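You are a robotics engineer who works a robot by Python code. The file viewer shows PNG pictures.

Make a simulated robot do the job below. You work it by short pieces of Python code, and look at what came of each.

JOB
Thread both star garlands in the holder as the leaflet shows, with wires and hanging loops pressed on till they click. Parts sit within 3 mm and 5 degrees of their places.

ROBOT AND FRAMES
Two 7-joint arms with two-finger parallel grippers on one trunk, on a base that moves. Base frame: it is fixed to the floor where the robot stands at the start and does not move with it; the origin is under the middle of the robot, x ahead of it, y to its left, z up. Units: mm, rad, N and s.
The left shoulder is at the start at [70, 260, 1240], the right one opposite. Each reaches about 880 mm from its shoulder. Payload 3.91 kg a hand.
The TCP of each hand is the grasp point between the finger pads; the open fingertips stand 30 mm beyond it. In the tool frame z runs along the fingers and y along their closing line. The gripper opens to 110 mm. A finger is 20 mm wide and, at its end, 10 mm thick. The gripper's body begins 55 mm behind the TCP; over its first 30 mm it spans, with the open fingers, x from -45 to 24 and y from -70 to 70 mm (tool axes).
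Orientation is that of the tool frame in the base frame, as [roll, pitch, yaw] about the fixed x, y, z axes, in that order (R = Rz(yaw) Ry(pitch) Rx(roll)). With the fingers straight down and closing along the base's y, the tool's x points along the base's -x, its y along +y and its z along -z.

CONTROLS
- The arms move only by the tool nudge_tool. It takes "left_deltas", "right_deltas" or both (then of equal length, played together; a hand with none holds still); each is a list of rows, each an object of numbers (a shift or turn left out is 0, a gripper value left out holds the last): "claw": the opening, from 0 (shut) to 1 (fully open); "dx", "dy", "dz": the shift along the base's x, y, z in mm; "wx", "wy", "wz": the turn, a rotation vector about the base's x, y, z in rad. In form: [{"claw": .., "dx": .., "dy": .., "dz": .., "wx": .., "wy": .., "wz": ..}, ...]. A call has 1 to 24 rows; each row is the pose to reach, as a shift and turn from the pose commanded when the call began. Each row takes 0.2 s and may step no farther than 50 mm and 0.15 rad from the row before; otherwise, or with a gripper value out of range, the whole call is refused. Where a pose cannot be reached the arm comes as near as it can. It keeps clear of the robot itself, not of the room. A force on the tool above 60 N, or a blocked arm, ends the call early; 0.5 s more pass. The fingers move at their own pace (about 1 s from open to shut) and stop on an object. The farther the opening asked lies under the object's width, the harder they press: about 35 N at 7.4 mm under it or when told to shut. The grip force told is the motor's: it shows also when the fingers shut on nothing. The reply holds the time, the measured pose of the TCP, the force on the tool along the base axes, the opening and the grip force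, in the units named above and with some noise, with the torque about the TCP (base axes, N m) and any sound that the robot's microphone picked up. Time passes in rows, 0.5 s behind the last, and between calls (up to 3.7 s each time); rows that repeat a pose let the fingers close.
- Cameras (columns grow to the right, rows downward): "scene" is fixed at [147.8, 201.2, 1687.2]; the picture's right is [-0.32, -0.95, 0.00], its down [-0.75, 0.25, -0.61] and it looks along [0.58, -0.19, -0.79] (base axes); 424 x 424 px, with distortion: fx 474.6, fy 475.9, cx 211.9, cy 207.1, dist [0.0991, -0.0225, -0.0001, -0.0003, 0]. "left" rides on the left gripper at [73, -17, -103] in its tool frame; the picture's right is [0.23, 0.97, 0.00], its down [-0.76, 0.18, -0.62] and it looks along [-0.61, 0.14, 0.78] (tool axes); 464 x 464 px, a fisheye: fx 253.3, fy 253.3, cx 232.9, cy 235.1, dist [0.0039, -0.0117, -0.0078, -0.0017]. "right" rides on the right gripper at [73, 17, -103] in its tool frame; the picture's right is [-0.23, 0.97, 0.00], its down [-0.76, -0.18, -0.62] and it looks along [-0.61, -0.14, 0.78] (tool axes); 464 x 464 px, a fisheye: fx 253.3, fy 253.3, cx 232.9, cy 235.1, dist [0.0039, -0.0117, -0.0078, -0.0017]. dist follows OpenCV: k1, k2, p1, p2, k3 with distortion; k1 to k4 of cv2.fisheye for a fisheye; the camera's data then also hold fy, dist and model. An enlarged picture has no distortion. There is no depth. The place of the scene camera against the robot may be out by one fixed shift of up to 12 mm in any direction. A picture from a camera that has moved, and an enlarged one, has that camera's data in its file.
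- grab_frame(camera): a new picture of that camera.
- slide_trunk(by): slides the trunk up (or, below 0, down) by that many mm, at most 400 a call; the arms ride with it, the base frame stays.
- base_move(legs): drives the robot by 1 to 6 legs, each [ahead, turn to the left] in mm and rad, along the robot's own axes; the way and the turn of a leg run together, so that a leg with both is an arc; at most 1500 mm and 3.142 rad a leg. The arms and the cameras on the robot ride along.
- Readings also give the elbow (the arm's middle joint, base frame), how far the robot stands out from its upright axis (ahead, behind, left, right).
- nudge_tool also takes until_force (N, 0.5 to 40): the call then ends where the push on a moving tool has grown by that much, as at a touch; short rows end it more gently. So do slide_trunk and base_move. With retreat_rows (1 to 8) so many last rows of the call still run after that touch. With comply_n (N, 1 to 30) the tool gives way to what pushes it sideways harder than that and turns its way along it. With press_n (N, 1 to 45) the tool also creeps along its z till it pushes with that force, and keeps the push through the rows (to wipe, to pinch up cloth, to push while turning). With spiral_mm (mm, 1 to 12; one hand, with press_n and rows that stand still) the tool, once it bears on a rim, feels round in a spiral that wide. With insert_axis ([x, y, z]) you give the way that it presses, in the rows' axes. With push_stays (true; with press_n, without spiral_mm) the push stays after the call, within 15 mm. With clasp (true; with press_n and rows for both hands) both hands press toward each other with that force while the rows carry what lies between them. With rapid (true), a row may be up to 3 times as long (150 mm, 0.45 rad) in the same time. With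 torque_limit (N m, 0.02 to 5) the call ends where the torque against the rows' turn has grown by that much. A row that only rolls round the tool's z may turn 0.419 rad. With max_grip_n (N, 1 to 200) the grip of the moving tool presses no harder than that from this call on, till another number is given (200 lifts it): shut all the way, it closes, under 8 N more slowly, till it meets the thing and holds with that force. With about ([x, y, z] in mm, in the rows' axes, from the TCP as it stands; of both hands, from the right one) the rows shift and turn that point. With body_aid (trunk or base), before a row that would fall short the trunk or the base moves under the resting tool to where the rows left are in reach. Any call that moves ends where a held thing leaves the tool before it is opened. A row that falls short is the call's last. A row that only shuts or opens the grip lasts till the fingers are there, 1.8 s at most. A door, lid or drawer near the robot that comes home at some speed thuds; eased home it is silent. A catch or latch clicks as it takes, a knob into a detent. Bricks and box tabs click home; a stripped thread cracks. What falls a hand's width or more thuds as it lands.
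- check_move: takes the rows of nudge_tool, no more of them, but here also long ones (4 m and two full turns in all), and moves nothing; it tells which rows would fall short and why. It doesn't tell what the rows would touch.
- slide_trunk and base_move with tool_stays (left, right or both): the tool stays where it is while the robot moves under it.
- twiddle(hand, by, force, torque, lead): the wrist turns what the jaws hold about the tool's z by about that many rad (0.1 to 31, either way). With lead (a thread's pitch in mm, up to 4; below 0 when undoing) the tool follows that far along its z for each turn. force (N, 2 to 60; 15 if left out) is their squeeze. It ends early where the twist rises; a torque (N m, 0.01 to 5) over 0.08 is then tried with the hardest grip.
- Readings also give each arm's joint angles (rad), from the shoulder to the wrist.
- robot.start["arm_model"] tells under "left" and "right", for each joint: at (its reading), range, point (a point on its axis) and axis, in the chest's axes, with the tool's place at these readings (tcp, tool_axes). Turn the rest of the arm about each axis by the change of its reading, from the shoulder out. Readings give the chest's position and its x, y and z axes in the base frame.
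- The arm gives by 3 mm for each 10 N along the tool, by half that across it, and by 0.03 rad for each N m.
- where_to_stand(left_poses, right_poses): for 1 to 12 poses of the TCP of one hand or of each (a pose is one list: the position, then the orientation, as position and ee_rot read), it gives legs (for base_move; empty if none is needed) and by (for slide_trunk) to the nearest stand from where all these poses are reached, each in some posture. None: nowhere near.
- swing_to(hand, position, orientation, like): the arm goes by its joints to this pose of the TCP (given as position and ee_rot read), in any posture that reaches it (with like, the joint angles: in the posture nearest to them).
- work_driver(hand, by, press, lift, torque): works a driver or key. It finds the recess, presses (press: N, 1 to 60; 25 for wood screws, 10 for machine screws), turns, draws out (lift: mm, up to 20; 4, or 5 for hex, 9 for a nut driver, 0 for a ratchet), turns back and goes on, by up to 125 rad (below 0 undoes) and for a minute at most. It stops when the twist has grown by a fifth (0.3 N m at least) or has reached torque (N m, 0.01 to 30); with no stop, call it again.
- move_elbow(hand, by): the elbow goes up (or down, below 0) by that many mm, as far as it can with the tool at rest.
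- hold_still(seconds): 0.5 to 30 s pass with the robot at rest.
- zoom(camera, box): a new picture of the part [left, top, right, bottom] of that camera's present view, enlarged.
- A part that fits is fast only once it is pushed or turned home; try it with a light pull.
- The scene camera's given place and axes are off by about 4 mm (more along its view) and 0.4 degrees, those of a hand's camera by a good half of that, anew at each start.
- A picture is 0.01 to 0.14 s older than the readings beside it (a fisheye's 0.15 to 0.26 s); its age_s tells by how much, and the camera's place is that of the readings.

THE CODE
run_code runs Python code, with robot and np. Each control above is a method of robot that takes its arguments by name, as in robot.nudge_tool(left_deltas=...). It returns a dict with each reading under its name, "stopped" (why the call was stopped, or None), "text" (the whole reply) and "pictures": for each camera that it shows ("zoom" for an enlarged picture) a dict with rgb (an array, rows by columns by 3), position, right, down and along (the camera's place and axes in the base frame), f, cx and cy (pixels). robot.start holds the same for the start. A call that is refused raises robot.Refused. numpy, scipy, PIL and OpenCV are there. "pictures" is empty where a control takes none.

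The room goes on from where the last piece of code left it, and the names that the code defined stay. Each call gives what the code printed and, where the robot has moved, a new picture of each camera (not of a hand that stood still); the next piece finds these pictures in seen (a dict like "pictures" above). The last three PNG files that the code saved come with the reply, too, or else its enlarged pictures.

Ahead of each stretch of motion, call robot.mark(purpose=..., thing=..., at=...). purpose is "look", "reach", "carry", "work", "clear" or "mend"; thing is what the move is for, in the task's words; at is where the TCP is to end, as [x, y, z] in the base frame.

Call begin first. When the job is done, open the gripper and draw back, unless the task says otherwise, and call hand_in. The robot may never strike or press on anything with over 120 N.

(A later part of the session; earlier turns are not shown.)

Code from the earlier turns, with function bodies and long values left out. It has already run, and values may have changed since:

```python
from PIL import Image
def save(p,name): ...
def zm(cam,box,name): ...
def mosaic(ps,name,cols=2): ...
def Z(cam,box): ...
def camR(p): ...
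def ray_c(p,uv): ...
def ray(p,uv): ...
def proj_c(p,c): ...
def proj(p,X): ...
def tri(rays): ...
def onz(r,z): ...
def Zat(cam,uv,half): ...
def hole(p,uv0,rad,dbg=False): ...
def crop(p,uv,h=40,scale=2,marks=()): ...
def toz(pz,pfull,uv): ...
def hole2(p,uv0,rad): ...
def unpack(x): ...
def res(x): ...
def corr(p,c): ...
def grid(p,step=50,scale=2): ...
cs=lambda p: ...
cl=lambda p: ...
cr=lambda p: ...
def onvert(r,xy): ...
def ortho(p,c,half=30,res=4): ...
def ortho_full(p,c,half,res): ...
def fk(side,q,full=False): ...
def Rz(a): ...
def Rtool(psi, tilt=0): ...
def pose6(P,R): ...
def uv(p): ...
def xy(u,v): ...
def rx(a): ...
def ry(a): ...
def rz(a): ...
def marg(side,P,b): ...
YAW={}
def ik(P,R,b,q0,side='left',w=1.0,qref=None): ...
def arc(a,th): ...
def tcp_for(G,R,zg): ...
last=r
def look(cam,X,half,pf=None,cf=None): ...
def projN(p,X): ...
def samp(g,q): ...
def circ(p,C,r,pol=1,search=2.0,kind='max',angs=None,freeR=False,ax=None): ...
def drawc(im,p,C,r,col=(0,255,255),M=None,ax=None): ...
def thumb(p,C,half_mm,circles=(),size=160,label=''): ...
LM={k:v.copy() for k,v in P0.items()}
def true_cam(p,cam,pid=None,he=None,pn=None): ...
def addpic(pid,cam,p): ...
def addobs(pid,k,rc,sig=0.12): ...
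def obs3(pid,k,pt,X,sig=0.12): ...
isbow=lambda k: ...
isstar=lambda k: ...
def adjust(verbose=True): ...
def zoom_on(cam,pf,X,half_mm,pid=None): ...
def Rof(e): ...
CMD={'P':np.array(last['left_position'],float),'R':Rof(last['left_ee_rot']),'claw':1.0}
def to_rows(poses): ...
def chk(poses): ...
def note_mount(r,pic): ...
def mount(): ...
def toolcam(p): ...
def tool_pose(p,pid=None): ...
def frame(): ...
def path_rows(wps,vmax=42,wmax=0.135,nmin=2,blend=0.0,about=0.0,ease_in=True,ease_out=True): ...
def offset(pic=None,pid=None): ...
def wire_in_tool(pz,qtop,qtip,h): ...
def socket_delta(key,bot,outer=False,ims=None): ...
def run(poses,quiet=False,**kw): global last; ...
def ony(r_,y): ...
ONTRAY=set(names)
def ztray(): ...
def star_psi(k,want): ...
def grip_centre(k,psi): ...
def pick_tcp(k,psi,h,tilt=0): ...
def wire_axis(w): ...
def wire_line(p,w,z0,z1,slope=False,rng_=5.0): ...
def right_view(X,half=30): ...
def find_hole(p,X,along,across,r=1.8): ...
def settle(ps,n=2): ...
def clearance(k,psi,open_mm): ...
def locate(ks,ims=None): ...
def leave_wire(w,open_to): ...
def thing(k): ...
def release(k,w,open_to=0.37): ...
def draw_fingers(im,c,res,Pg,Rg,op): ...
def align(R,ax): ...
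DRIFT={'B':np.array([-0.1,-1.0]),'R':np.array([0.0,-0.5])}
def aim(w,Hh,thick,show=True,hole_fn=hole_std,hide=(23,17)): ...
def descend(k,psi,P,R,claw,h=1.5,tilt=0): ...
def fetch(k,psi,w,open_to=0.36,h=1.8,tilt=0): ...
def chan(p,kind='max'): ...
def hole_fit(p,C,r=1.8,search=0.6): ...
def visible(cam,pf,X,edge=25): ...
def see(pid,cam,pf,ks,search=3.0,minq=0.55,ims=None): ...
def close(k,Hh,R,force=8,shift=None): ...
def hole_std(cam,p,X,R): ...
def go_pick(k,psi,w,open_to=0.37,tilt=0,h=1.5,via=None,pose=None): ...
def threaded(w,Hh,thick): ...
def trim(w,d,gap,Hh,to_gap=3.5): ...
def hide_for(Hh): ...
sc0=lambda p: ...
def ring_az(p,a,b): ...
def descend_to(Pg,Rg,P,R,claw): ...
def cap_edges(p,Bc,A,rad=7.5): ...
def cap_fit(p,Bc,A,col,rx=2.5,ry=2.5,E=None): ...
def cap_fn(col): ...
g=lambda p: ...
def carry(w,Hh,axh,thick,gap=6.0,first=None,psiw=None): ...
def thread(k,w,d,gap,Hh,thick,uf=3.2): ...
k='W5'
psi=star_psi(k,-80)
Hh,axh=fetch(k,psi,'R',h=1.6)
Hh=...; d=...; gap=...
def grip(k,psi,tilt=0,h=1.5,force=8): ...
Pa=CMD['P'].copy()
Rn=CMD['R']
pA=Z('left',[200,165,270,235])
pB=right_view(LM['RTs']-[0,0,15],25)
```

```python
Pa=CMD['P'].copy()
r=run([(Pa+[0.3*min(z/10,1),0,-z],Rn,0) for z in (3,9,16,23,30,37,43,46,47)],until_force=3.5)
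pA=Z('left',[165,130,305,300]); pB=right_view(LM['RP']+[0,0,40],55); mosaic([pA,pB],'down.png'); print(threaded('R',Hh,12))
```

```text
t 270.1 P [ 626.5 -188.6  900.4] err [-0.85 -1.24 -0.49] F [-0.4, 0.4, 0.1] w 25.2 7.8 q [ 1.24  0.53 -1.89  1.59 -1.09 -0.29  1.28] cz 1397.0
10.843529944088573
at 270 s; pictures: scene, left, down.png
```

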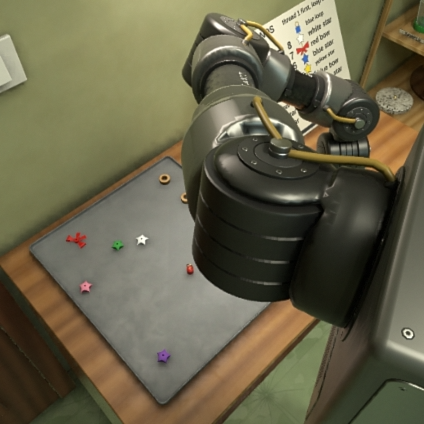

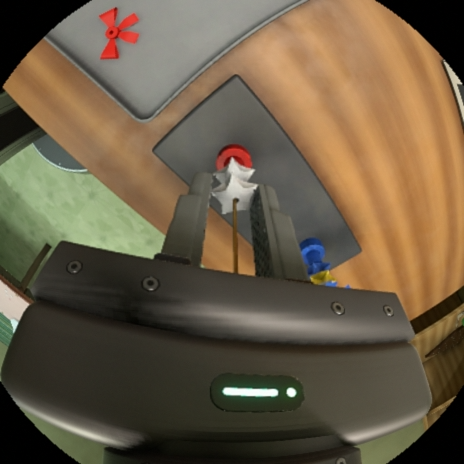

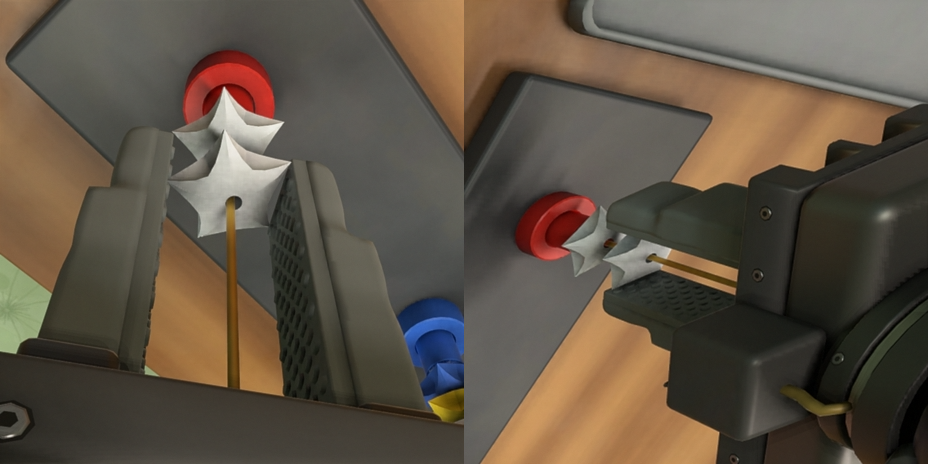

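```python
release('W5','R'); k='RB1'; psi=YAW[k]-90-180
r=go_pick(k,psi,'R',open_to=0.52)
pC=right_view(LM['RP']+[0,0,40],60)
P,R,pf,pid=locate(sorted(ONTRAY)); Pg,Rg=pick_tcp(k,psi,1.2); print(Pg-P)
p=zoom_on('left',pf,LM[k],60,pid); c=LM[k].copy(); c[2]=ztray()+3
im=ortho(p,c,46.4,5); draw_fingers(im,c,5,Pg,Rg,57); mosaic([pC,im],'a.png')
```

```text
t 270.7 P [ 626.9 -188.   902.3] err [-0.45 -0.64  1.41] F [-0.1, 0.2, -0.8] w 40.5 0.0 q [ 1.25  0.53 -1.89  1.59 -1.09 -0.29  1.28] cz 1397.0
RB1 psi -191.4 clear [(35.7, 'W2'), (115.2, 'RL')]
t 275.0 P [569.7 -56.4 851.4] err [-1.79 -0.56 -0.3 ] F [-1.0, -0.1, 0.0] w 57.1 0.0 q [ 1.12  0.74 -2.07  1.89 -0.86 -0.55 -0.01] cz 1395.4
left37 {'RB1': 0.03, 'W2': 0.01} noise [ 1.1  -0.06 -1.36 -0.01 -0.72  0.24]
[  1.12  -0.15 -15.91]
at 275 s; pictures: scene, left, a.png
```

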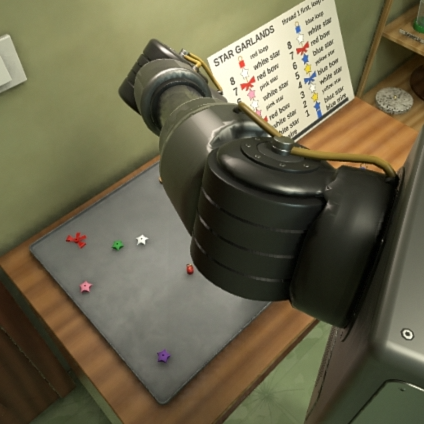

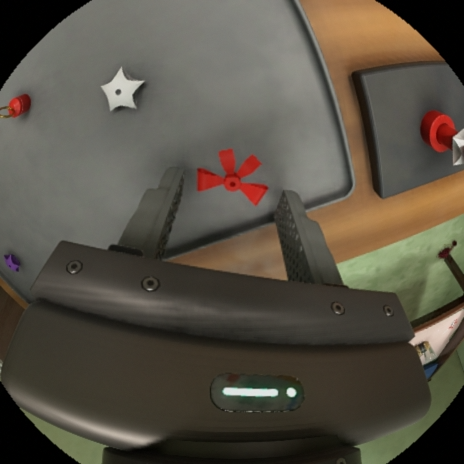

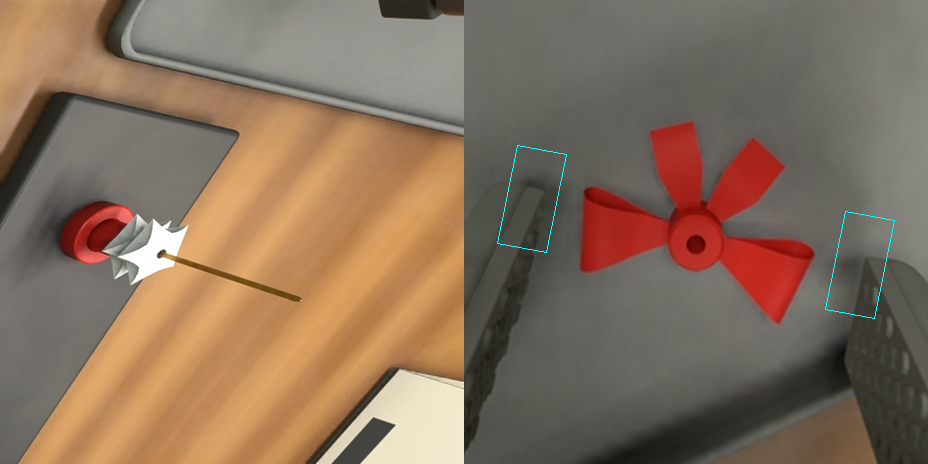

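```python
r=descend(k,psi,P,R,0.52,h=1.0)
Hh,axh=grip(k,psi,h=1.1) if not r['stopped'] else (None,None)
if Hh is not None and abs(last['left_grip_width']-46.7)<1.0:
    r=carry('R',Hh,axh,8)
    if r: d,gap,Hh,R=aim('R',Hh,8,hide=(30,14))
```

```text
t 276.6 P [572.6 -57.9 835.1] err [-0.02 -1.91 -0.49] F [0.2, -1.2, 0.6] w 57.1 0.0 q [ 1.09  0.73 -2.07  1.83 -0.82 -0.54 -0.05] cz 1395.4
left38 {'RB1': 0.03, 'W2': 0.02} noise [ 0.17 -0.59 -0.24 -0.11 -0.32  0.73]
left over (tool) [-1.04  0.21 -1.46] hole [-1.12  0.21 21.68]
t 277.8 P [573.3 -56.5 835. ] err [ 0.68 -0.51 -0.59] F [0.5, 0.4, 1.4] w 46.8 4.9 q [ 1.09  0.73 -2.07  1.83 -0.82 -0.54 -0.05] cz 1395.4
in hand [-0.86 -0.67 21.68] 1.0
t 281.3 P [ 631.4 -186.9  982.5] err [ 1.34 -0.68  0.24] F [0.3, 0.0, 0.0] w 46.8 5.2 q [ 1.43  0.57 -1.92  1.78 -1.19 -0.2   1.44] cz 1397.2
aim [-0.58  0.21] gap 7.4 Hh [-0.93 -0.64 21.68] ['left wire 0.33 off -0.4 slope 0.006 len 45 hole 1.00', 'right wire 0.85 off -0.7 slope 0.000 len 45 hole 1.00']
at 281 s; pictures: scene, left, grip.png, aim.png
```

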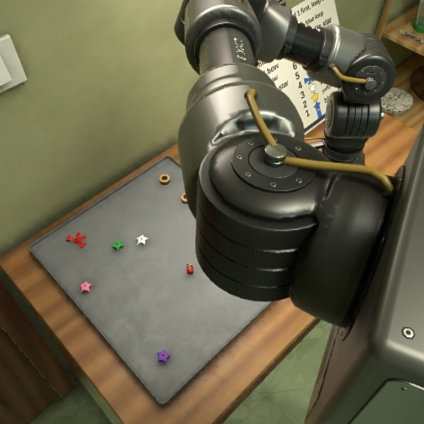

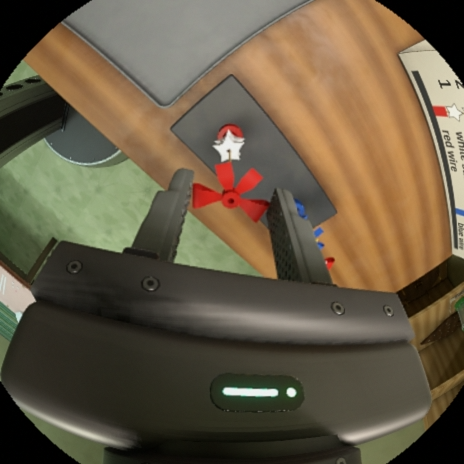

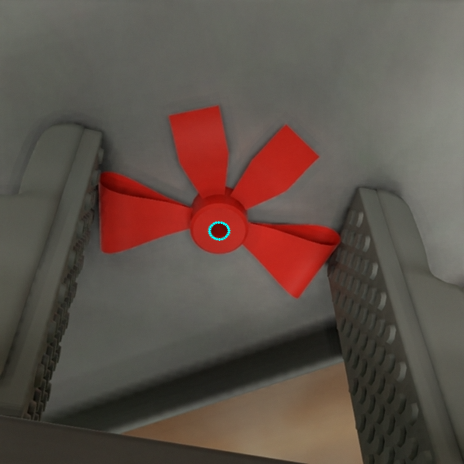

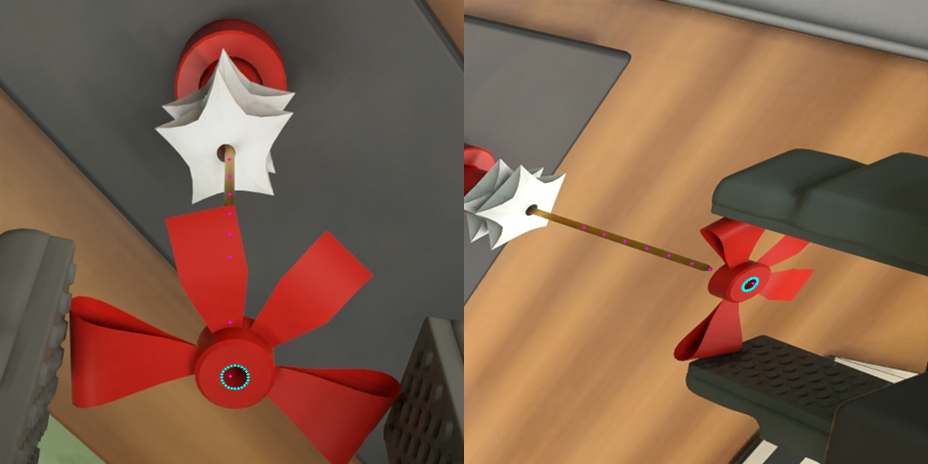

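```python
d,gap,Hh,R=aim('R',Hh,8,hide=(56,14))
if np.linalg.norm(d)<1.2: r=thread('RB1','R',d*0.75,gap,Hh,8)
```

```text
aim [-1.13 -0.  ] gap 7.4 Hh [-0.88 -0.66 21.68] ['left wire 0.62 off -0.6 slope 0.000 len 24 hole 1.00', 'right wire 0.86 off -0.8 slope 0.000 len 45 hole 1.00']
t 285.7 P [ 627.1 -187.8  916.7] err [-1.92 -1.38 14.93] F [2.2, -0.4, 0.0] w 46.8 5.1 q [ 1.3   0.53 -1.94  1.64 -1.09 -0.27  1.33] cz 1397.2
    ["stopped in row 17 (left hand): the force on the tool changed by as much as was asked; the commanded pose now lies on the row's line, as far along as the tool got"]
above seat 16.6
at 286 s; pictures: scene, left, aim.png, down.png
```

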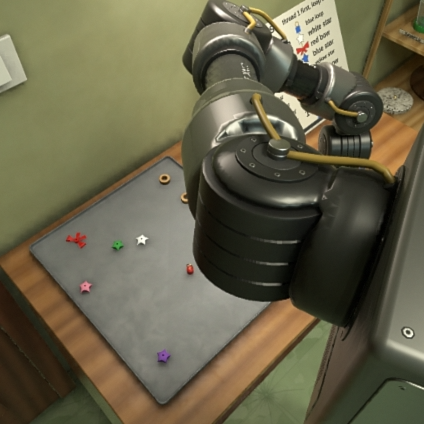

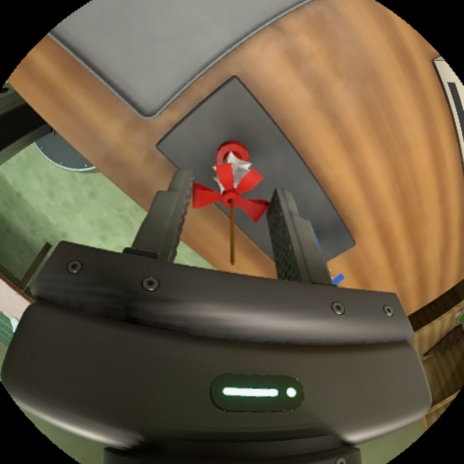

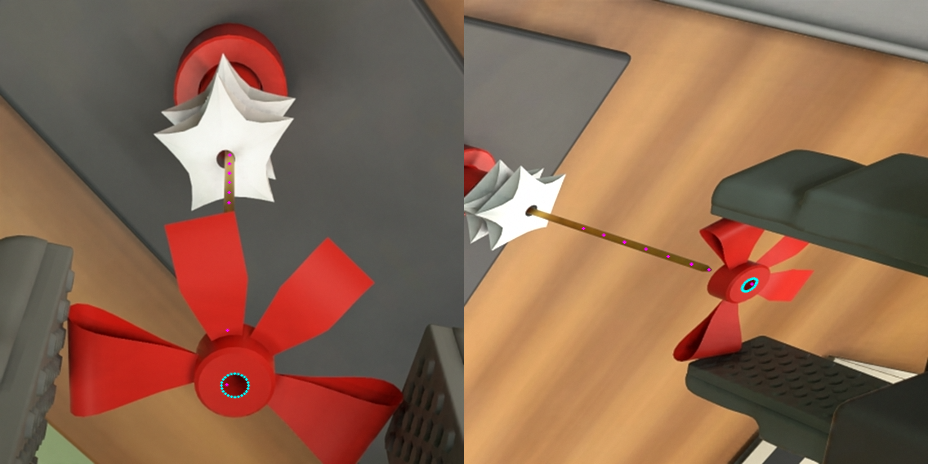

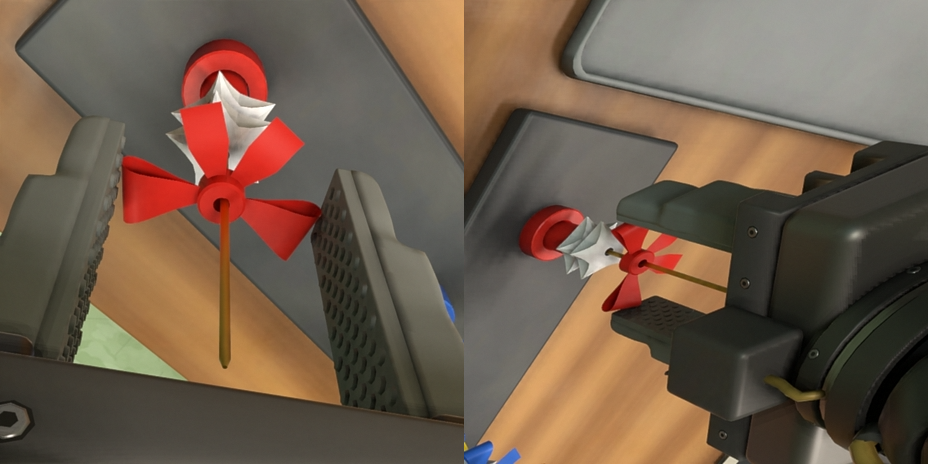

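```python
DRIFT['R']=np.array([0.9,-0.2]); Pa=CMD['P'].copy(); Rn=CMD['R']
r=run([(Pa+[0.5,0,-z],Rn,0) for z in (2.5,7,11.5,13.5)],until_force=3.5)
release('RB1','R',0.54); k='P2'; psi=star_psi(k,-70); Hh,axh=fetch(k,psi,'R',h=1.6)
if Hh is not None and abs(last['left_grip_width']-25.7)<0.8:
    r=carry('R',Hh,axh,12)
    if r: d,gap,Hh,R=aim('R',Hh,12,hide=hide_for(Hh))
```

```text
t 286.8 P [ 629.3 -188.3  904.6] err [-0.26 -1.92  1.41] F [0.4, 0.0, -0.3] w 46.8 4.6 q [ 1.28  0.52 -1.94  1.59 -1.06 -0.27  1.3 ] cz 1397.2
t 287.6 P [ 629.3 -188.4  904.3] err [-0.26 -2.02  1.11] F [-1.0, -0.3, 0.2] w 59.8 0.1 q [ 1.28  0.52 -1.94  1.59 -1.06 -0.27  1.3 ] cz 1397.2
P2 psi -68.0 clear [(63.6, 'RB3'), (81.6, 'G')]
t 291.9 P [671.9 308.4 851.2] err [-0.29 -0.33 -0.5 ] F [-0.7, -0.2, 0.3] w 39.9 0.0 q [ 0.81  1.46 -2.1   1.58 -0.3  -0.09  1.2 ] cz 1400.6
left39 {'P2': 0.02} noise [ 0.63  2.67 -0.24  0.59 -0.25  0.29]
t 293.5 P [670.8 307.6 837. ] err [-1.57 -1.18 -0.87] F [-0.4, -0.1, -0.7] w 39.9 0.0 q [ 0.78  1.43 -2.1   1.54 -0.25 -0.08  1.21] cz 1400.6
left40 {'P2': 0.01} noise [-0.08  1.35 -0.47  0.51  0.12  0.12]
left over (tool) [-0.16 -0.32  0.52] hole [-0.15  0.97 20.03]
t 295.1 P [671.5 308.2 836.1] err [-0.87 -0.58 -1.77] F [0.5, -0.9, 0.2] w 25.3 8.9 q [ 0.78  1.42 -2.1   1.54 -0.25 -0.08  1.21] cz 1400.6
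in hand [-0.49  0.88 20.03] 1.0
t 299.2 P [ 628.3 -186.6  982.6] err [ 0.37 -0.9  -2.  ] F [0.2, -0.3, -0.6] w 25.3 8.7 q [ 1.43  0.57 -1.9   1.8  -1.2  -0.21  1.45] cz 1395.3
aim [0.17 0.17] gap 4.7 Hh [-0.58  0.93 20.03] ['left wire 0.62 off -1.5 slope 0.000 len 45 hole 1.00', 'right wire 0.87 off -0.6 slope 0.000 len 45 hole 1.00']
at 299 s; pictures: scene, left, a.png, grip.png, aim.png
```

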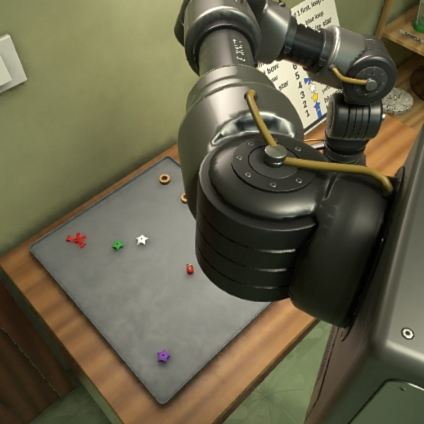

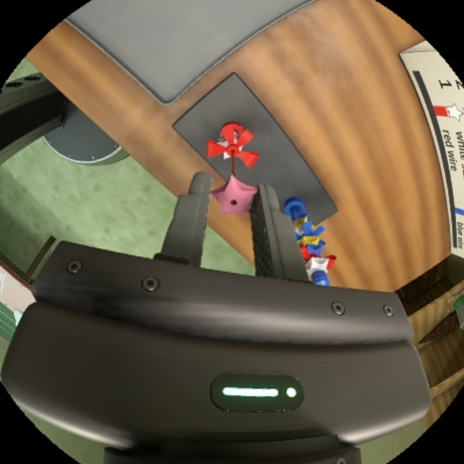

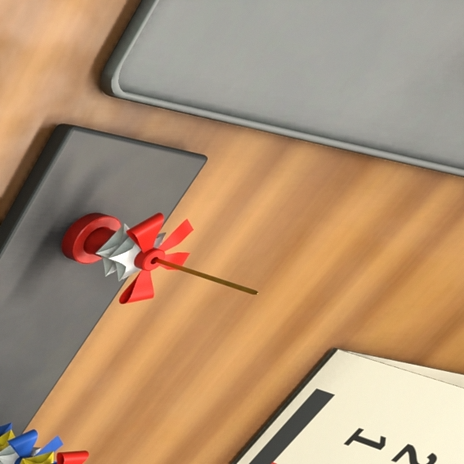

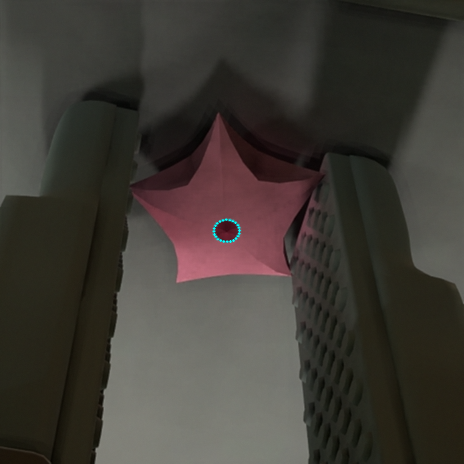

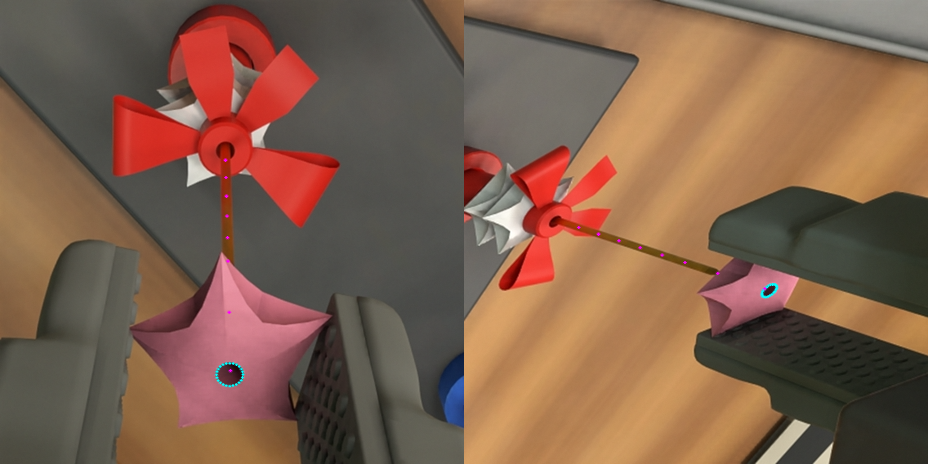

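```python
def cycle(kprev,knext,want,hide=None,open_to=0.36,h=1.6,psi=None,gapn=6.0):
    global Hh,axh,d,gap,R,r
    th=8 if isbow(kprev) else 12
    r=thread(kprev,'R',d*0.75,gap,Hh,th); g_=threaded('R',Hh,th)
    if g_>12: print('not down yet'); return
    down=np.array(Image.open('down.png'))
    release(kprev,'R',0.54 if isbow(kprev) else 0.37)
    psi=star_psi(knext,want) if psi is None else psi
    Hh,axh=fetch(knext,psi,'R',open_to=open_to,h=h); th=8 if isbow(knext) else 12
    if Hh is None or abs(last['left_grip_width']-(46.7 if isbow(knext) else 25.7))>0.9: print('grip to check'); return
    r=carry('R',Hh,axh,th,gap=gapn)
    if r: d,gap,Hh,R=aim('R',Hh,th,hide=hide or hide_for(Hh))
    mosaic([np.array(Image.open('a.png')),np.array(Image.open('grip.png'))],'a.png')
cycle('P2','W2',-120)
```

```text
t 303.1 P [ 627.5 -186.4  912.4] err [-1.34 -0.66 -2.45] F [-0.6, -0.7, 0.8] w 25.3 8.9 q [ 1.29  0.53 -1.93  1.64 -1.08 -0.28  1.32] cz 1395.3
above seat 3.4
t 303.7 P [ 626.7 -186.1  913.9] err [-2.14 -0.36 -0.95] F [0.5, -0.6, -0.3] w 40.4 0.1 q [ 1.29  0.53 -1.93  1.64 -1.08 -0.28  1.33] cz 1395.3
W2 psi -128.4 clear [(49.7, 'P1'), (55.8, 'RL')]
t 306.8 P [631.1   9.1 851.6] err [-0.93 -0.51 -0.1 ] F [0.4, -0.4, -0.7] w 40.4 0.1 q [ 1.11  0.95 -2.05  1.82 -0.77 -0.45  0.81] cz 1397.6
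left41 {'P1': 0.01, 'W2': 0.01} noise [ 0.61  0.49 -0.68  0.41 -0.29  0.08]
t 308.3 P [630.4   8.7 835.6] err [-1.35 -1.14 -0.85] F [1.0, -0.7, 0.2] w 40.4 0.0 q [ 1.07  0.93 -2.05  1.77 -0.72 -0.45  0.78] cz 1397.6
left42 {'P1': 0.01} noise [ 0.33  1.26 -0.33  0.49 -0.07  0.3 ]
left over (tool) [ 0.12 -0.   -0.32] hole [ 0.16  1.37 19.19]
t 309.9 P [630.7   8.9 835.3] err [-1.05 -0.94 -1.15] F [-0.2, -1.2, 0.4] w 25.6 8.7 q [ 1.07  0.93 -2.05  1.77 -0.72 -0.44  0.78] cz 1397.6
in hand [-0.9   1.36 19.19] 0.46
t 312.8 P [ 628.  -186.4  982.2] err [ 0.14 -1.29 -1.56] F [-0.3, -0.8, 0.2] w 25.6 8.1 q [ 1.42  0.57 -1.9   1.79 -1.19 -0.22  1.44] cz 1398.8
aim [-0.25 -0.87] gap 5.3 Hh [-0.89  1.27 19.19] ['left wire 0.70 off -1.9 slope 0.000 len 36 hole 1.00', 'right wire 0.86 off -0.9 slope 0.000 len 41 hole 1.00']
at 313 s; pictures: scene, grip.png, aim.png, a.png
```

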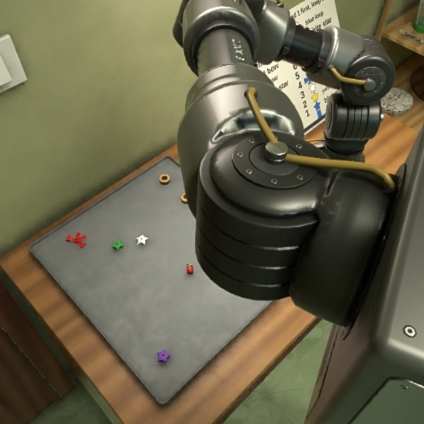

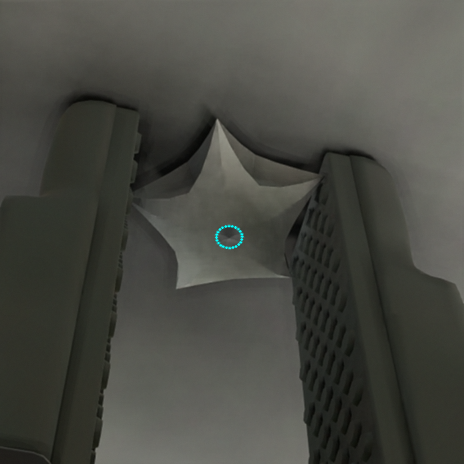

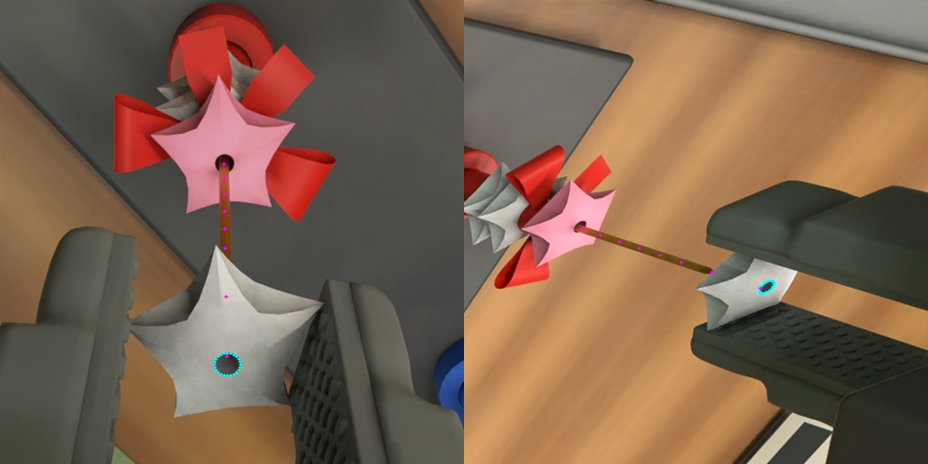

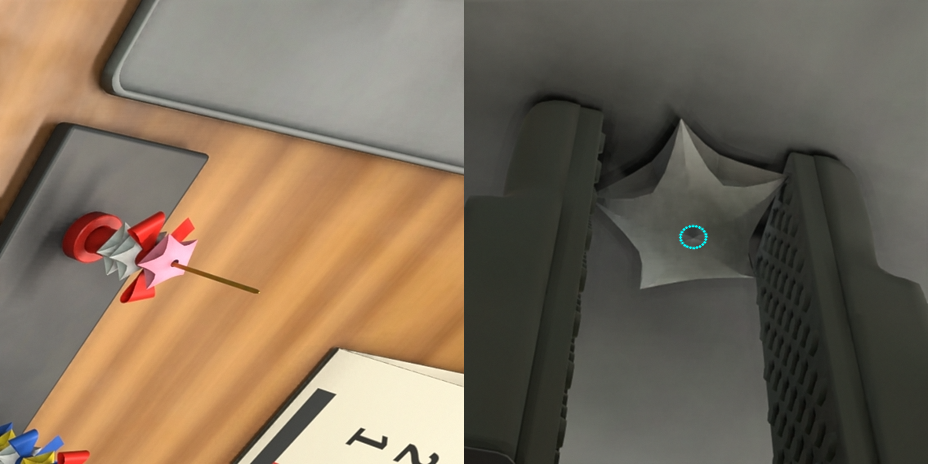

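```python
cycle('W2','P1',-120)
```

```text
t 316.5 P [ 627.8 -185.9  923. ] err [-0.51  0.01 -2.37] F [-0.2, 0.0, -0.3] w 25.6 7.9 q [ 1.3   0.54 -1.92  1.65 -1.1  -0.27  1.33] cz 1398.8
above seat 2.2
t 317.1 P [ 628.5 -185.2  924.8] err [ 0.19  0.71 -0.57] F [0.6, -0.2, -0.7] w 40.3 0.1 q [ 1.3   0.54 -1.92  1.66 -1.1  -0.27  1.33] cz 1398.8
P1 psi -130.0 clear [(84.2, 'RL'), (133.4, 'W4')]
t 320.6 P [728.3   1.2 849.5] err [ 0.93 -1.13 -2.2 ] F [-0.7, 0.2, -0.1] w 40.5 0.0 q [ 1.18  0.92 -2.06  1.51 -0.76 -0.2   0.61] cz 1396.7
left43 {'P1': 0.01} noise [ 0.63 -0.46  0.08 -0.25 -0.29  0.2 ]
t 322.5 P [727.2   0.4 836.6] err [ 0.67 -1.66 -0.66] F [-0.2, 0.2, 1.1] w 40.5 0.2 q [ 1.15  0.9  -2.06  1.47 -0.73 -0.18  0.59] cz 1396.7
left44 {'P1': 0.02} noise [ 0.81  1.11 -0.7   0.54 -0.39  0.07]
left over (tool) [-0.25 -0.81  0.75] hole [-0.19  0.61 20.24]
t 323.9 P [727.1   0.7 836.2] err [ 0.57 -1.36 -1.06] F [-0.5, -0.3, 0.3] w 25.4 7.8 q [ 1.15  0.9  -2.06  1.47 -0.73 -0.18  0.59] cz 1396.7
in hand [-0.53  1.16 20.24] 1.0
t 326.8 P [ 625.8 -188.9  985.3] err [-1.96 -3.    0.49] F [-0.8, -0.3, -0.9] w 25.4 8.2 q [ 1.42  0.57 -1.89  1.8  -1.21 -0.21  1.45] cz 1397.5
aim [1.57 0.56] gap 7.3 Hh [-0.63  1.24 20.24] ['left wire 0.65 off -1.0 slope 0.000 len 26 hole 1.00', 'right wire 0.89 off -0.7 slope 0.000 len 31 hole 1.00']
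at 327 s; pictures: scene, left, grip.png, aim.png, a.png
```

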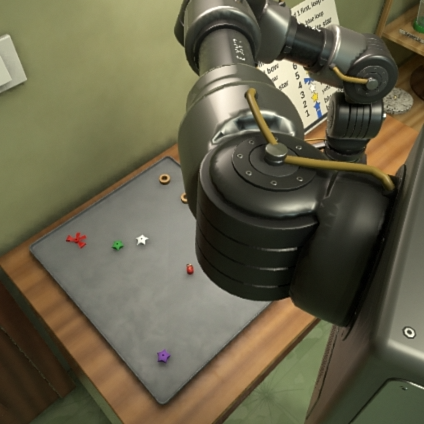

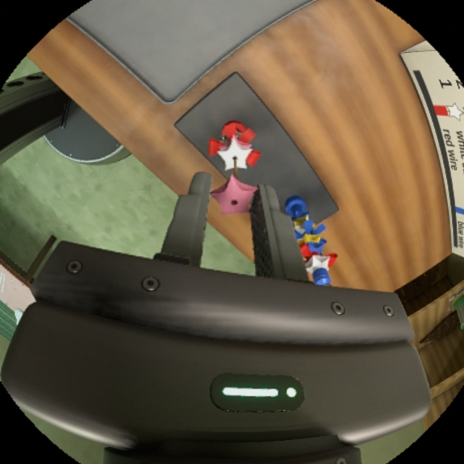

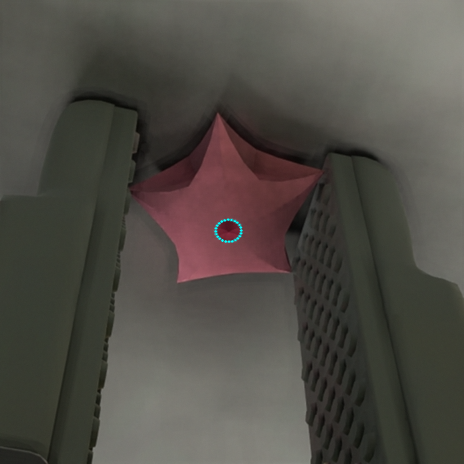

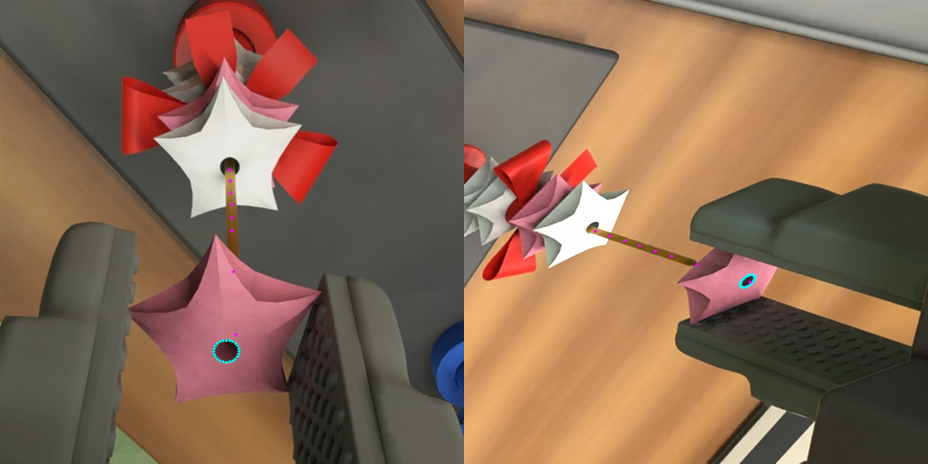

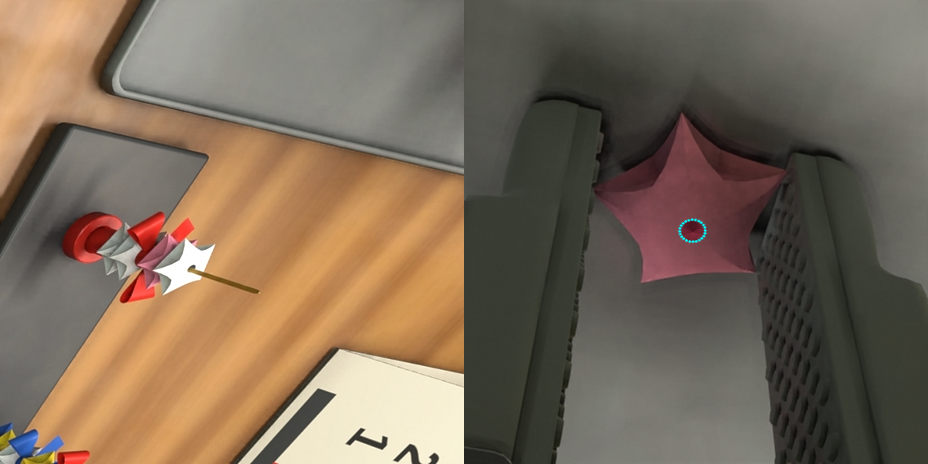

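```python
cycle('P1','RB3',0,hide=(14,20),open_to=0.53,h=1.0,psi=YAW['RB3']-90,gapn=6.5)
```

```text
t 330.0 P [ 628.1 -186.5  935.2] err [-1.33 -0.91 -1.25] F [-0.2, -0.7, -0.1] w 25.4 8.6 q [ 1.32  0.55 -1.91  1.68 -1.12 -0.26  1.35] cz 1397.5
above seat 0.6
t 330.6 P [ 629.4 -185.5  935.2] err [-0.03  0.09 -1.25] F [0.0, 1.2, -0.4] w 40.7 0.1 q [ 1.32  0.55 -1.91  1.68 -1.12 -0.26  1.35] cz 1397.5
RB3 psi -47.4 clear [(35.3, 'G'), (87.2, 'W4')]
t 334.7 P [795.7 310.1 851.2] err [ 0.79  0.38 -0.5 ] F [0.1, -0.1, 0.0] w 58.7 0.0 q [ 0.95  1.31 -2.1   1.12 -0.46  0.25  1.5 ] cz 1395.8
left45 {'G': 0.11, 'RB3': 0.02, 'W4': 0.09} noise [-0.55  0.29  0.37 -0.92  0.26 -0.81]
t 336.3 P [793.5 308.7 835.3] err [-0.68  0.08 -0.67] F [-0.3, 0.1, 0.2] w 58.7 0.0 q [ 0.89  1.27 -2.09  1.08 -0.4   0.27  1.53] cz 1395.8
left46 {'G': 0.03, 'RB3': 0.04} noise [ 0.26  0.9   0.08  0.67 -0.34 -0.55]
left over (tool) [-0.03  0.07 -0.87] hole [ 0.1   0.09 22.27]
t 337.7 P [793.8 308.2 835.4] err [-0.38 -0.42 -0.57] F [0.5, 0.1, 0.4] w 46.6 8.5 q [ 0.89  1.27 -2.09  1.07 -0.4   0.27  1.53] cz 1395.8
in hand [ 0.13 -0.33 22.27] 1.0
t 341.8 P [ 630.7 -186.5  985.1] err [1.15 0.45 1.76] F [0.1, 0.2, -0.3] w 46.6 8.6 q [ 1.43  0.58 -1.9   1.78 -1.2  -0.2   1.44] cz 1396.2
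aim [-1.68 -0.64] gap 5.6 Hh [ 0.17 -0.35 22.27] ['left wire 0.51 off 0.3 slope 0.000 len 21 hole 1.00', 'right wire 0.88 off -0.9 slope 0.000 len 15 hole 1.00']
at 342 s; pictures: scene, left, grip.png, aim.png, a.png
```

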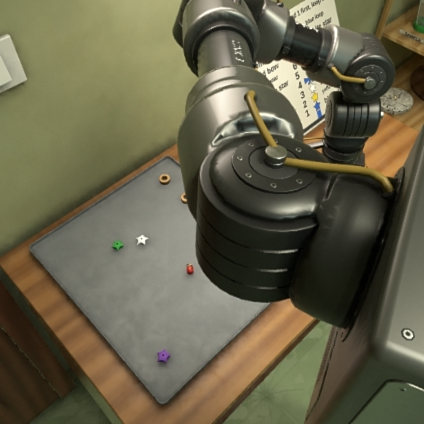

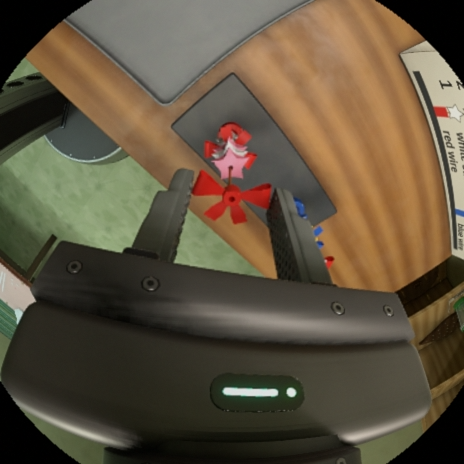

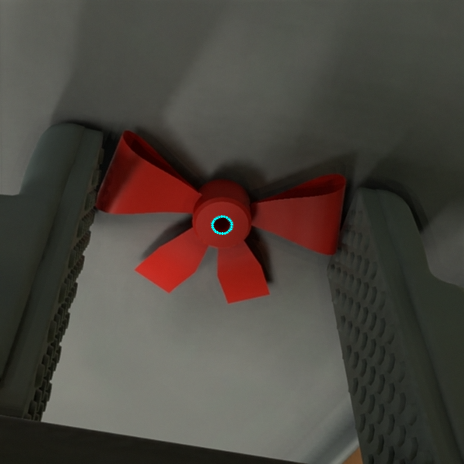

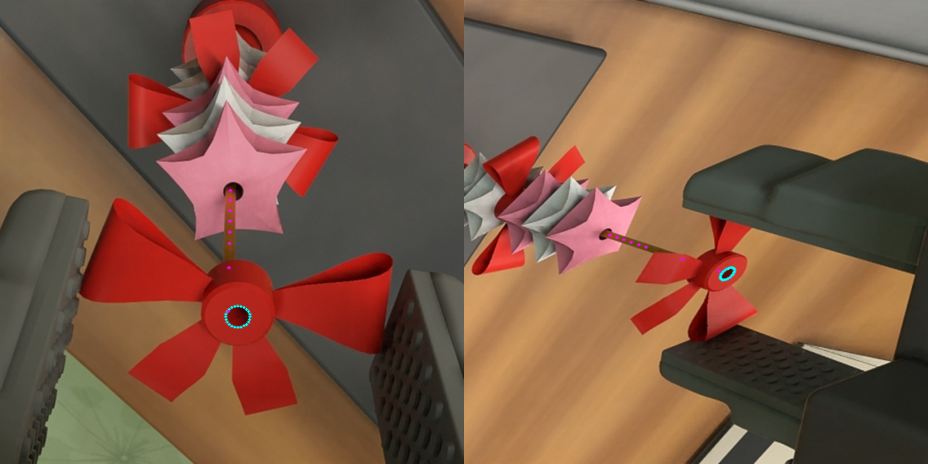

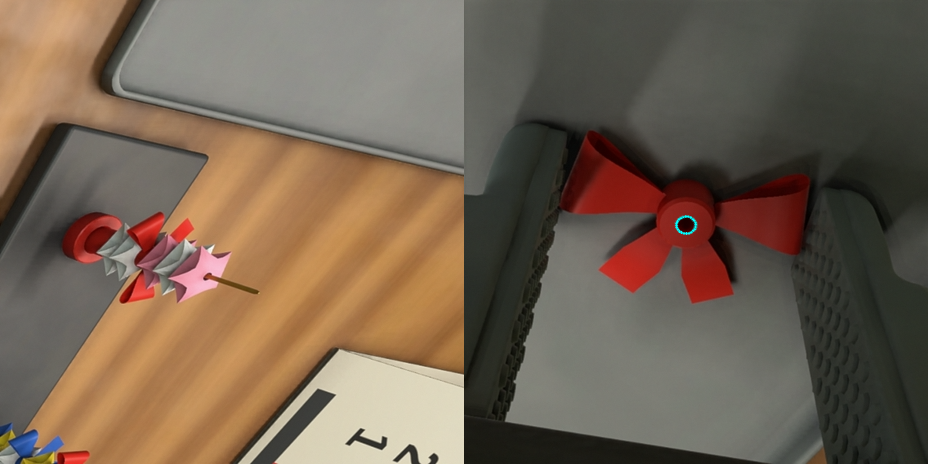

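```python
cycle('RB3','W4',-110,gapn=7)
```

```text
t 344.4 P [ 628.5 -189.4  948.7] err [-0.13 -1.89  0.  ] F [0.1, 0.0, 0.3] w 46.6 8.3 q [ 1.36  0.55 -1.91  1.71 -1.15 -0.24  1.38] cz 1396.2
above seat 3.7
t 345.0 P [ 628.6 -189.7  948.4] err [-0.03 -2.19 -0.3 ] F [0.3, -0.9, 0.4] w 59.7 0.2 q [ 1.36  0.55 -1.91  1.71 -1.15 -0.24  1.38] cz 1396.2
W4 psi -109.2 clear [(26.5, 'G'), (101.2, 'RL')]
t 349.0 P [749.4 172.8 851.3] err [-0.62 -0.73 -0.4 ] F [-0.9, 1.3, 0.7] w 39.4 0.1 q [ 1.08  1.23 -2.08  1.48 -0.58 -0.08  0.64] cz 1398.8
left47 {'G': 0.04, 'W4': 0.03} noise [ 0.87  0.56  0.52  0.06 -0.34 -0.22]
t 350.6 P [748.4 174.1 835.6] err [-1.43  0.56 -1.61] F [-0.1, 0.2, 0.1] w 39.4 0.1 q [ 1.04  1.2  -2.08  1.44 -0.55 -0.07  0.65] cz 1398.8
left48 {'G': 0.02, 'W4': 0.01} noise [0.01 1.1  0.03 0.32 0.   0.13]
left over (tool) [-0.12  0.79 -0.08] hole [-0.17 -0.67 19.43]
t 352.2 P [748.4 174.3 835.3] err [-1.43  0.76 -1.91] F [0.4, -1.0, -0.3] w 25.5 9.3 q [ 1.04  1.2  -2.08  1.43 -0.55 -0.07  0.64] cz 1398.8
in hand [-0.23 -1.46 19.43] 1.0
t 355.7 P [ 628.8 -187.4  986.3] err [-1.02  0.16  1.29] F [-0.2, -0.7, 0.0] w 25.5 9.5 q [ 1.43  0.57 -1.9   1.78 -1.2  -0.21  1.44] cz 1399.3
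aim [-0.33 -0.34] gap 8.8 Hh [-0.27 -1.44 19.43] ['left wire 0.40 off -0.2 slope 0.000 len 16 hole 1.00', 'right wire 0.89 off -0.5 slope 0.000 len 13 hole 1.00']
at 356 s; pictures: scene, left, grip.png, aim.png, a.png
```

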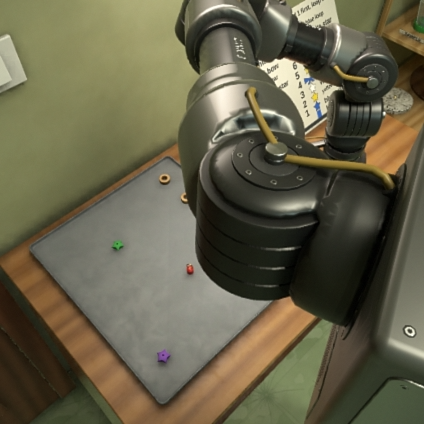

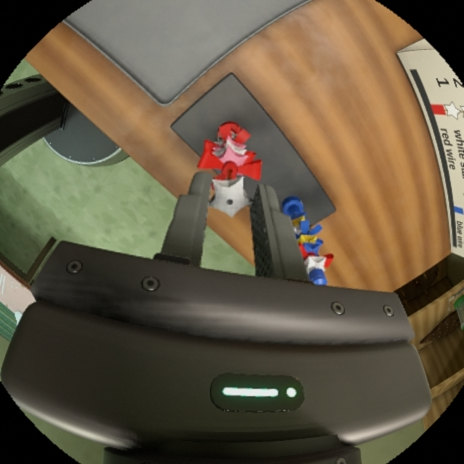

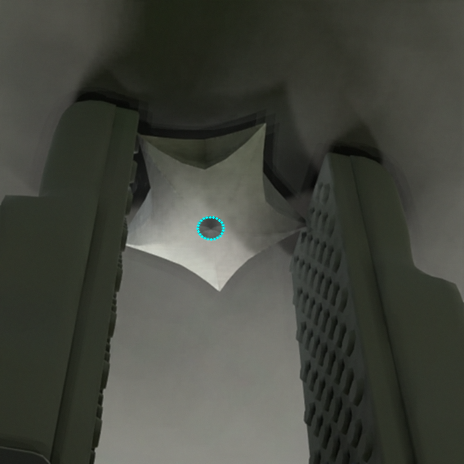

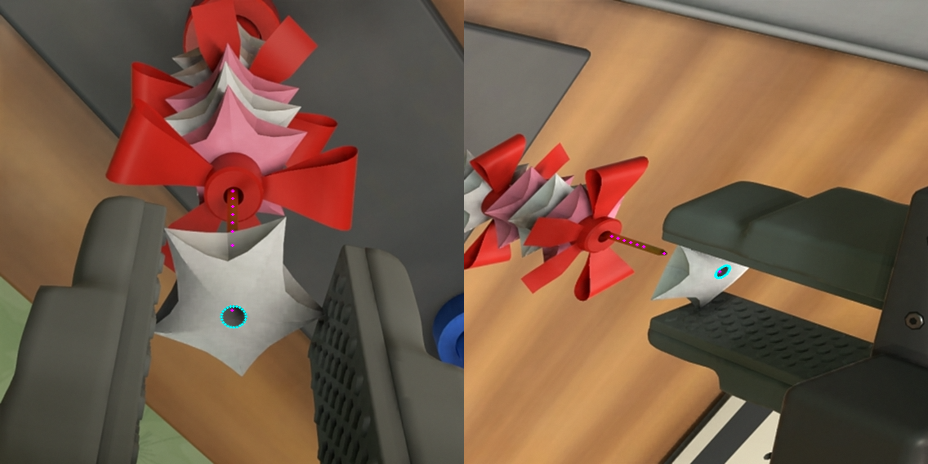

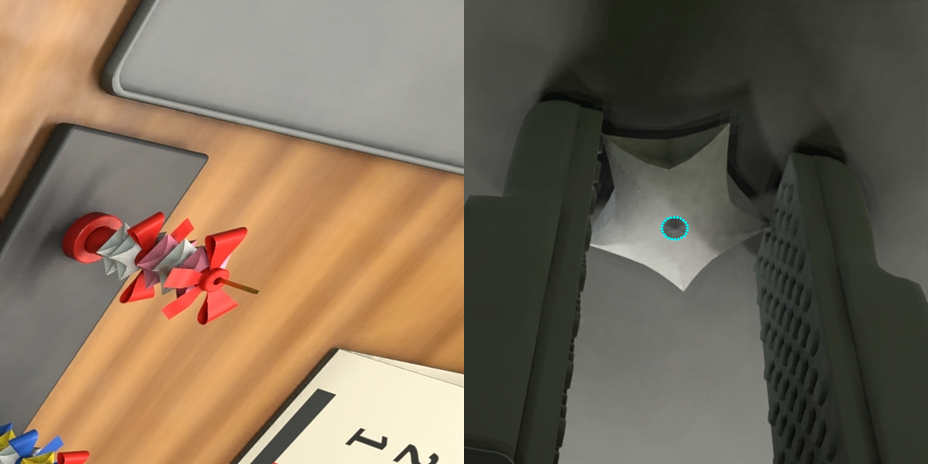

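```python
r=thread('W4','R',d*0.75,gap,Hh,12)
if threaded('R',Hh,12)<8:
    release('W4','R'); k='RL'; psi=YAW[k]; Rg=Rtool(psi); Pg=np.array([*LM[k][:2],ztray()+3.3+30])
    r=go_pick(k,psi,'R',open_to=0.3,pose=(Pg+[0,0,4],Rg))
    P,R,pf,pid=locate(sorted(ONTRAY))
    p=zoom_on('left',pf,LM[k],28,pid); Bc,sc,im=cap_fit(p,np.array([*LM[k][:2],ztray()]),np.eye(3),'R',3.5,3.5); print(Bc,sc,Bc-P)
    pC=right_view(LM['RP']+[0,0,50],70); mosaic([pC,im],'a.png')
```

```text
t 358.5 P [ 630.7 -188.2  955.2] err [ 0.87 -0.33  0.12] F [0.7, -0.4, -1.4] w 25.5 9.0 q [ 1.37  0.55 -1.91  1.72 -1.16 -0.24  1.39] cz 1399.8
above seat 1.2
t 359.0 P [ 631.  -188.2  955. ] err [ 1.17 -0.33 -0.08] F [0.6, -0.9, -0.5] w 40.5 0.0 q [ 1.37  0.55 -1.91  1.72 -1.16 -0.24  1.39] cz 1399.8
RL psi -129.5 clear [(141.9, 'V'), (148.3, 'G')]
t 362.1 P [641.1  93.  857. ] err [-0.69 -1.53 -0.5 ] F [0.1, 0.0, -0.1] w 34.6 0.2 q [ 1.08  1.15 -2.1   1.85 -0.65 -0.43  0.59] cz 1396.9
left49 {'V': 0.01} noise [ 0.64  0.1  -1.   -0.05 -0.94 -0.15]
[641.69  94.17 805.2 ] 0.2237135139356979 [ -0.51   0.75 -51.33]
at 362 s; pictures: scene, left, down.png, a.png
```

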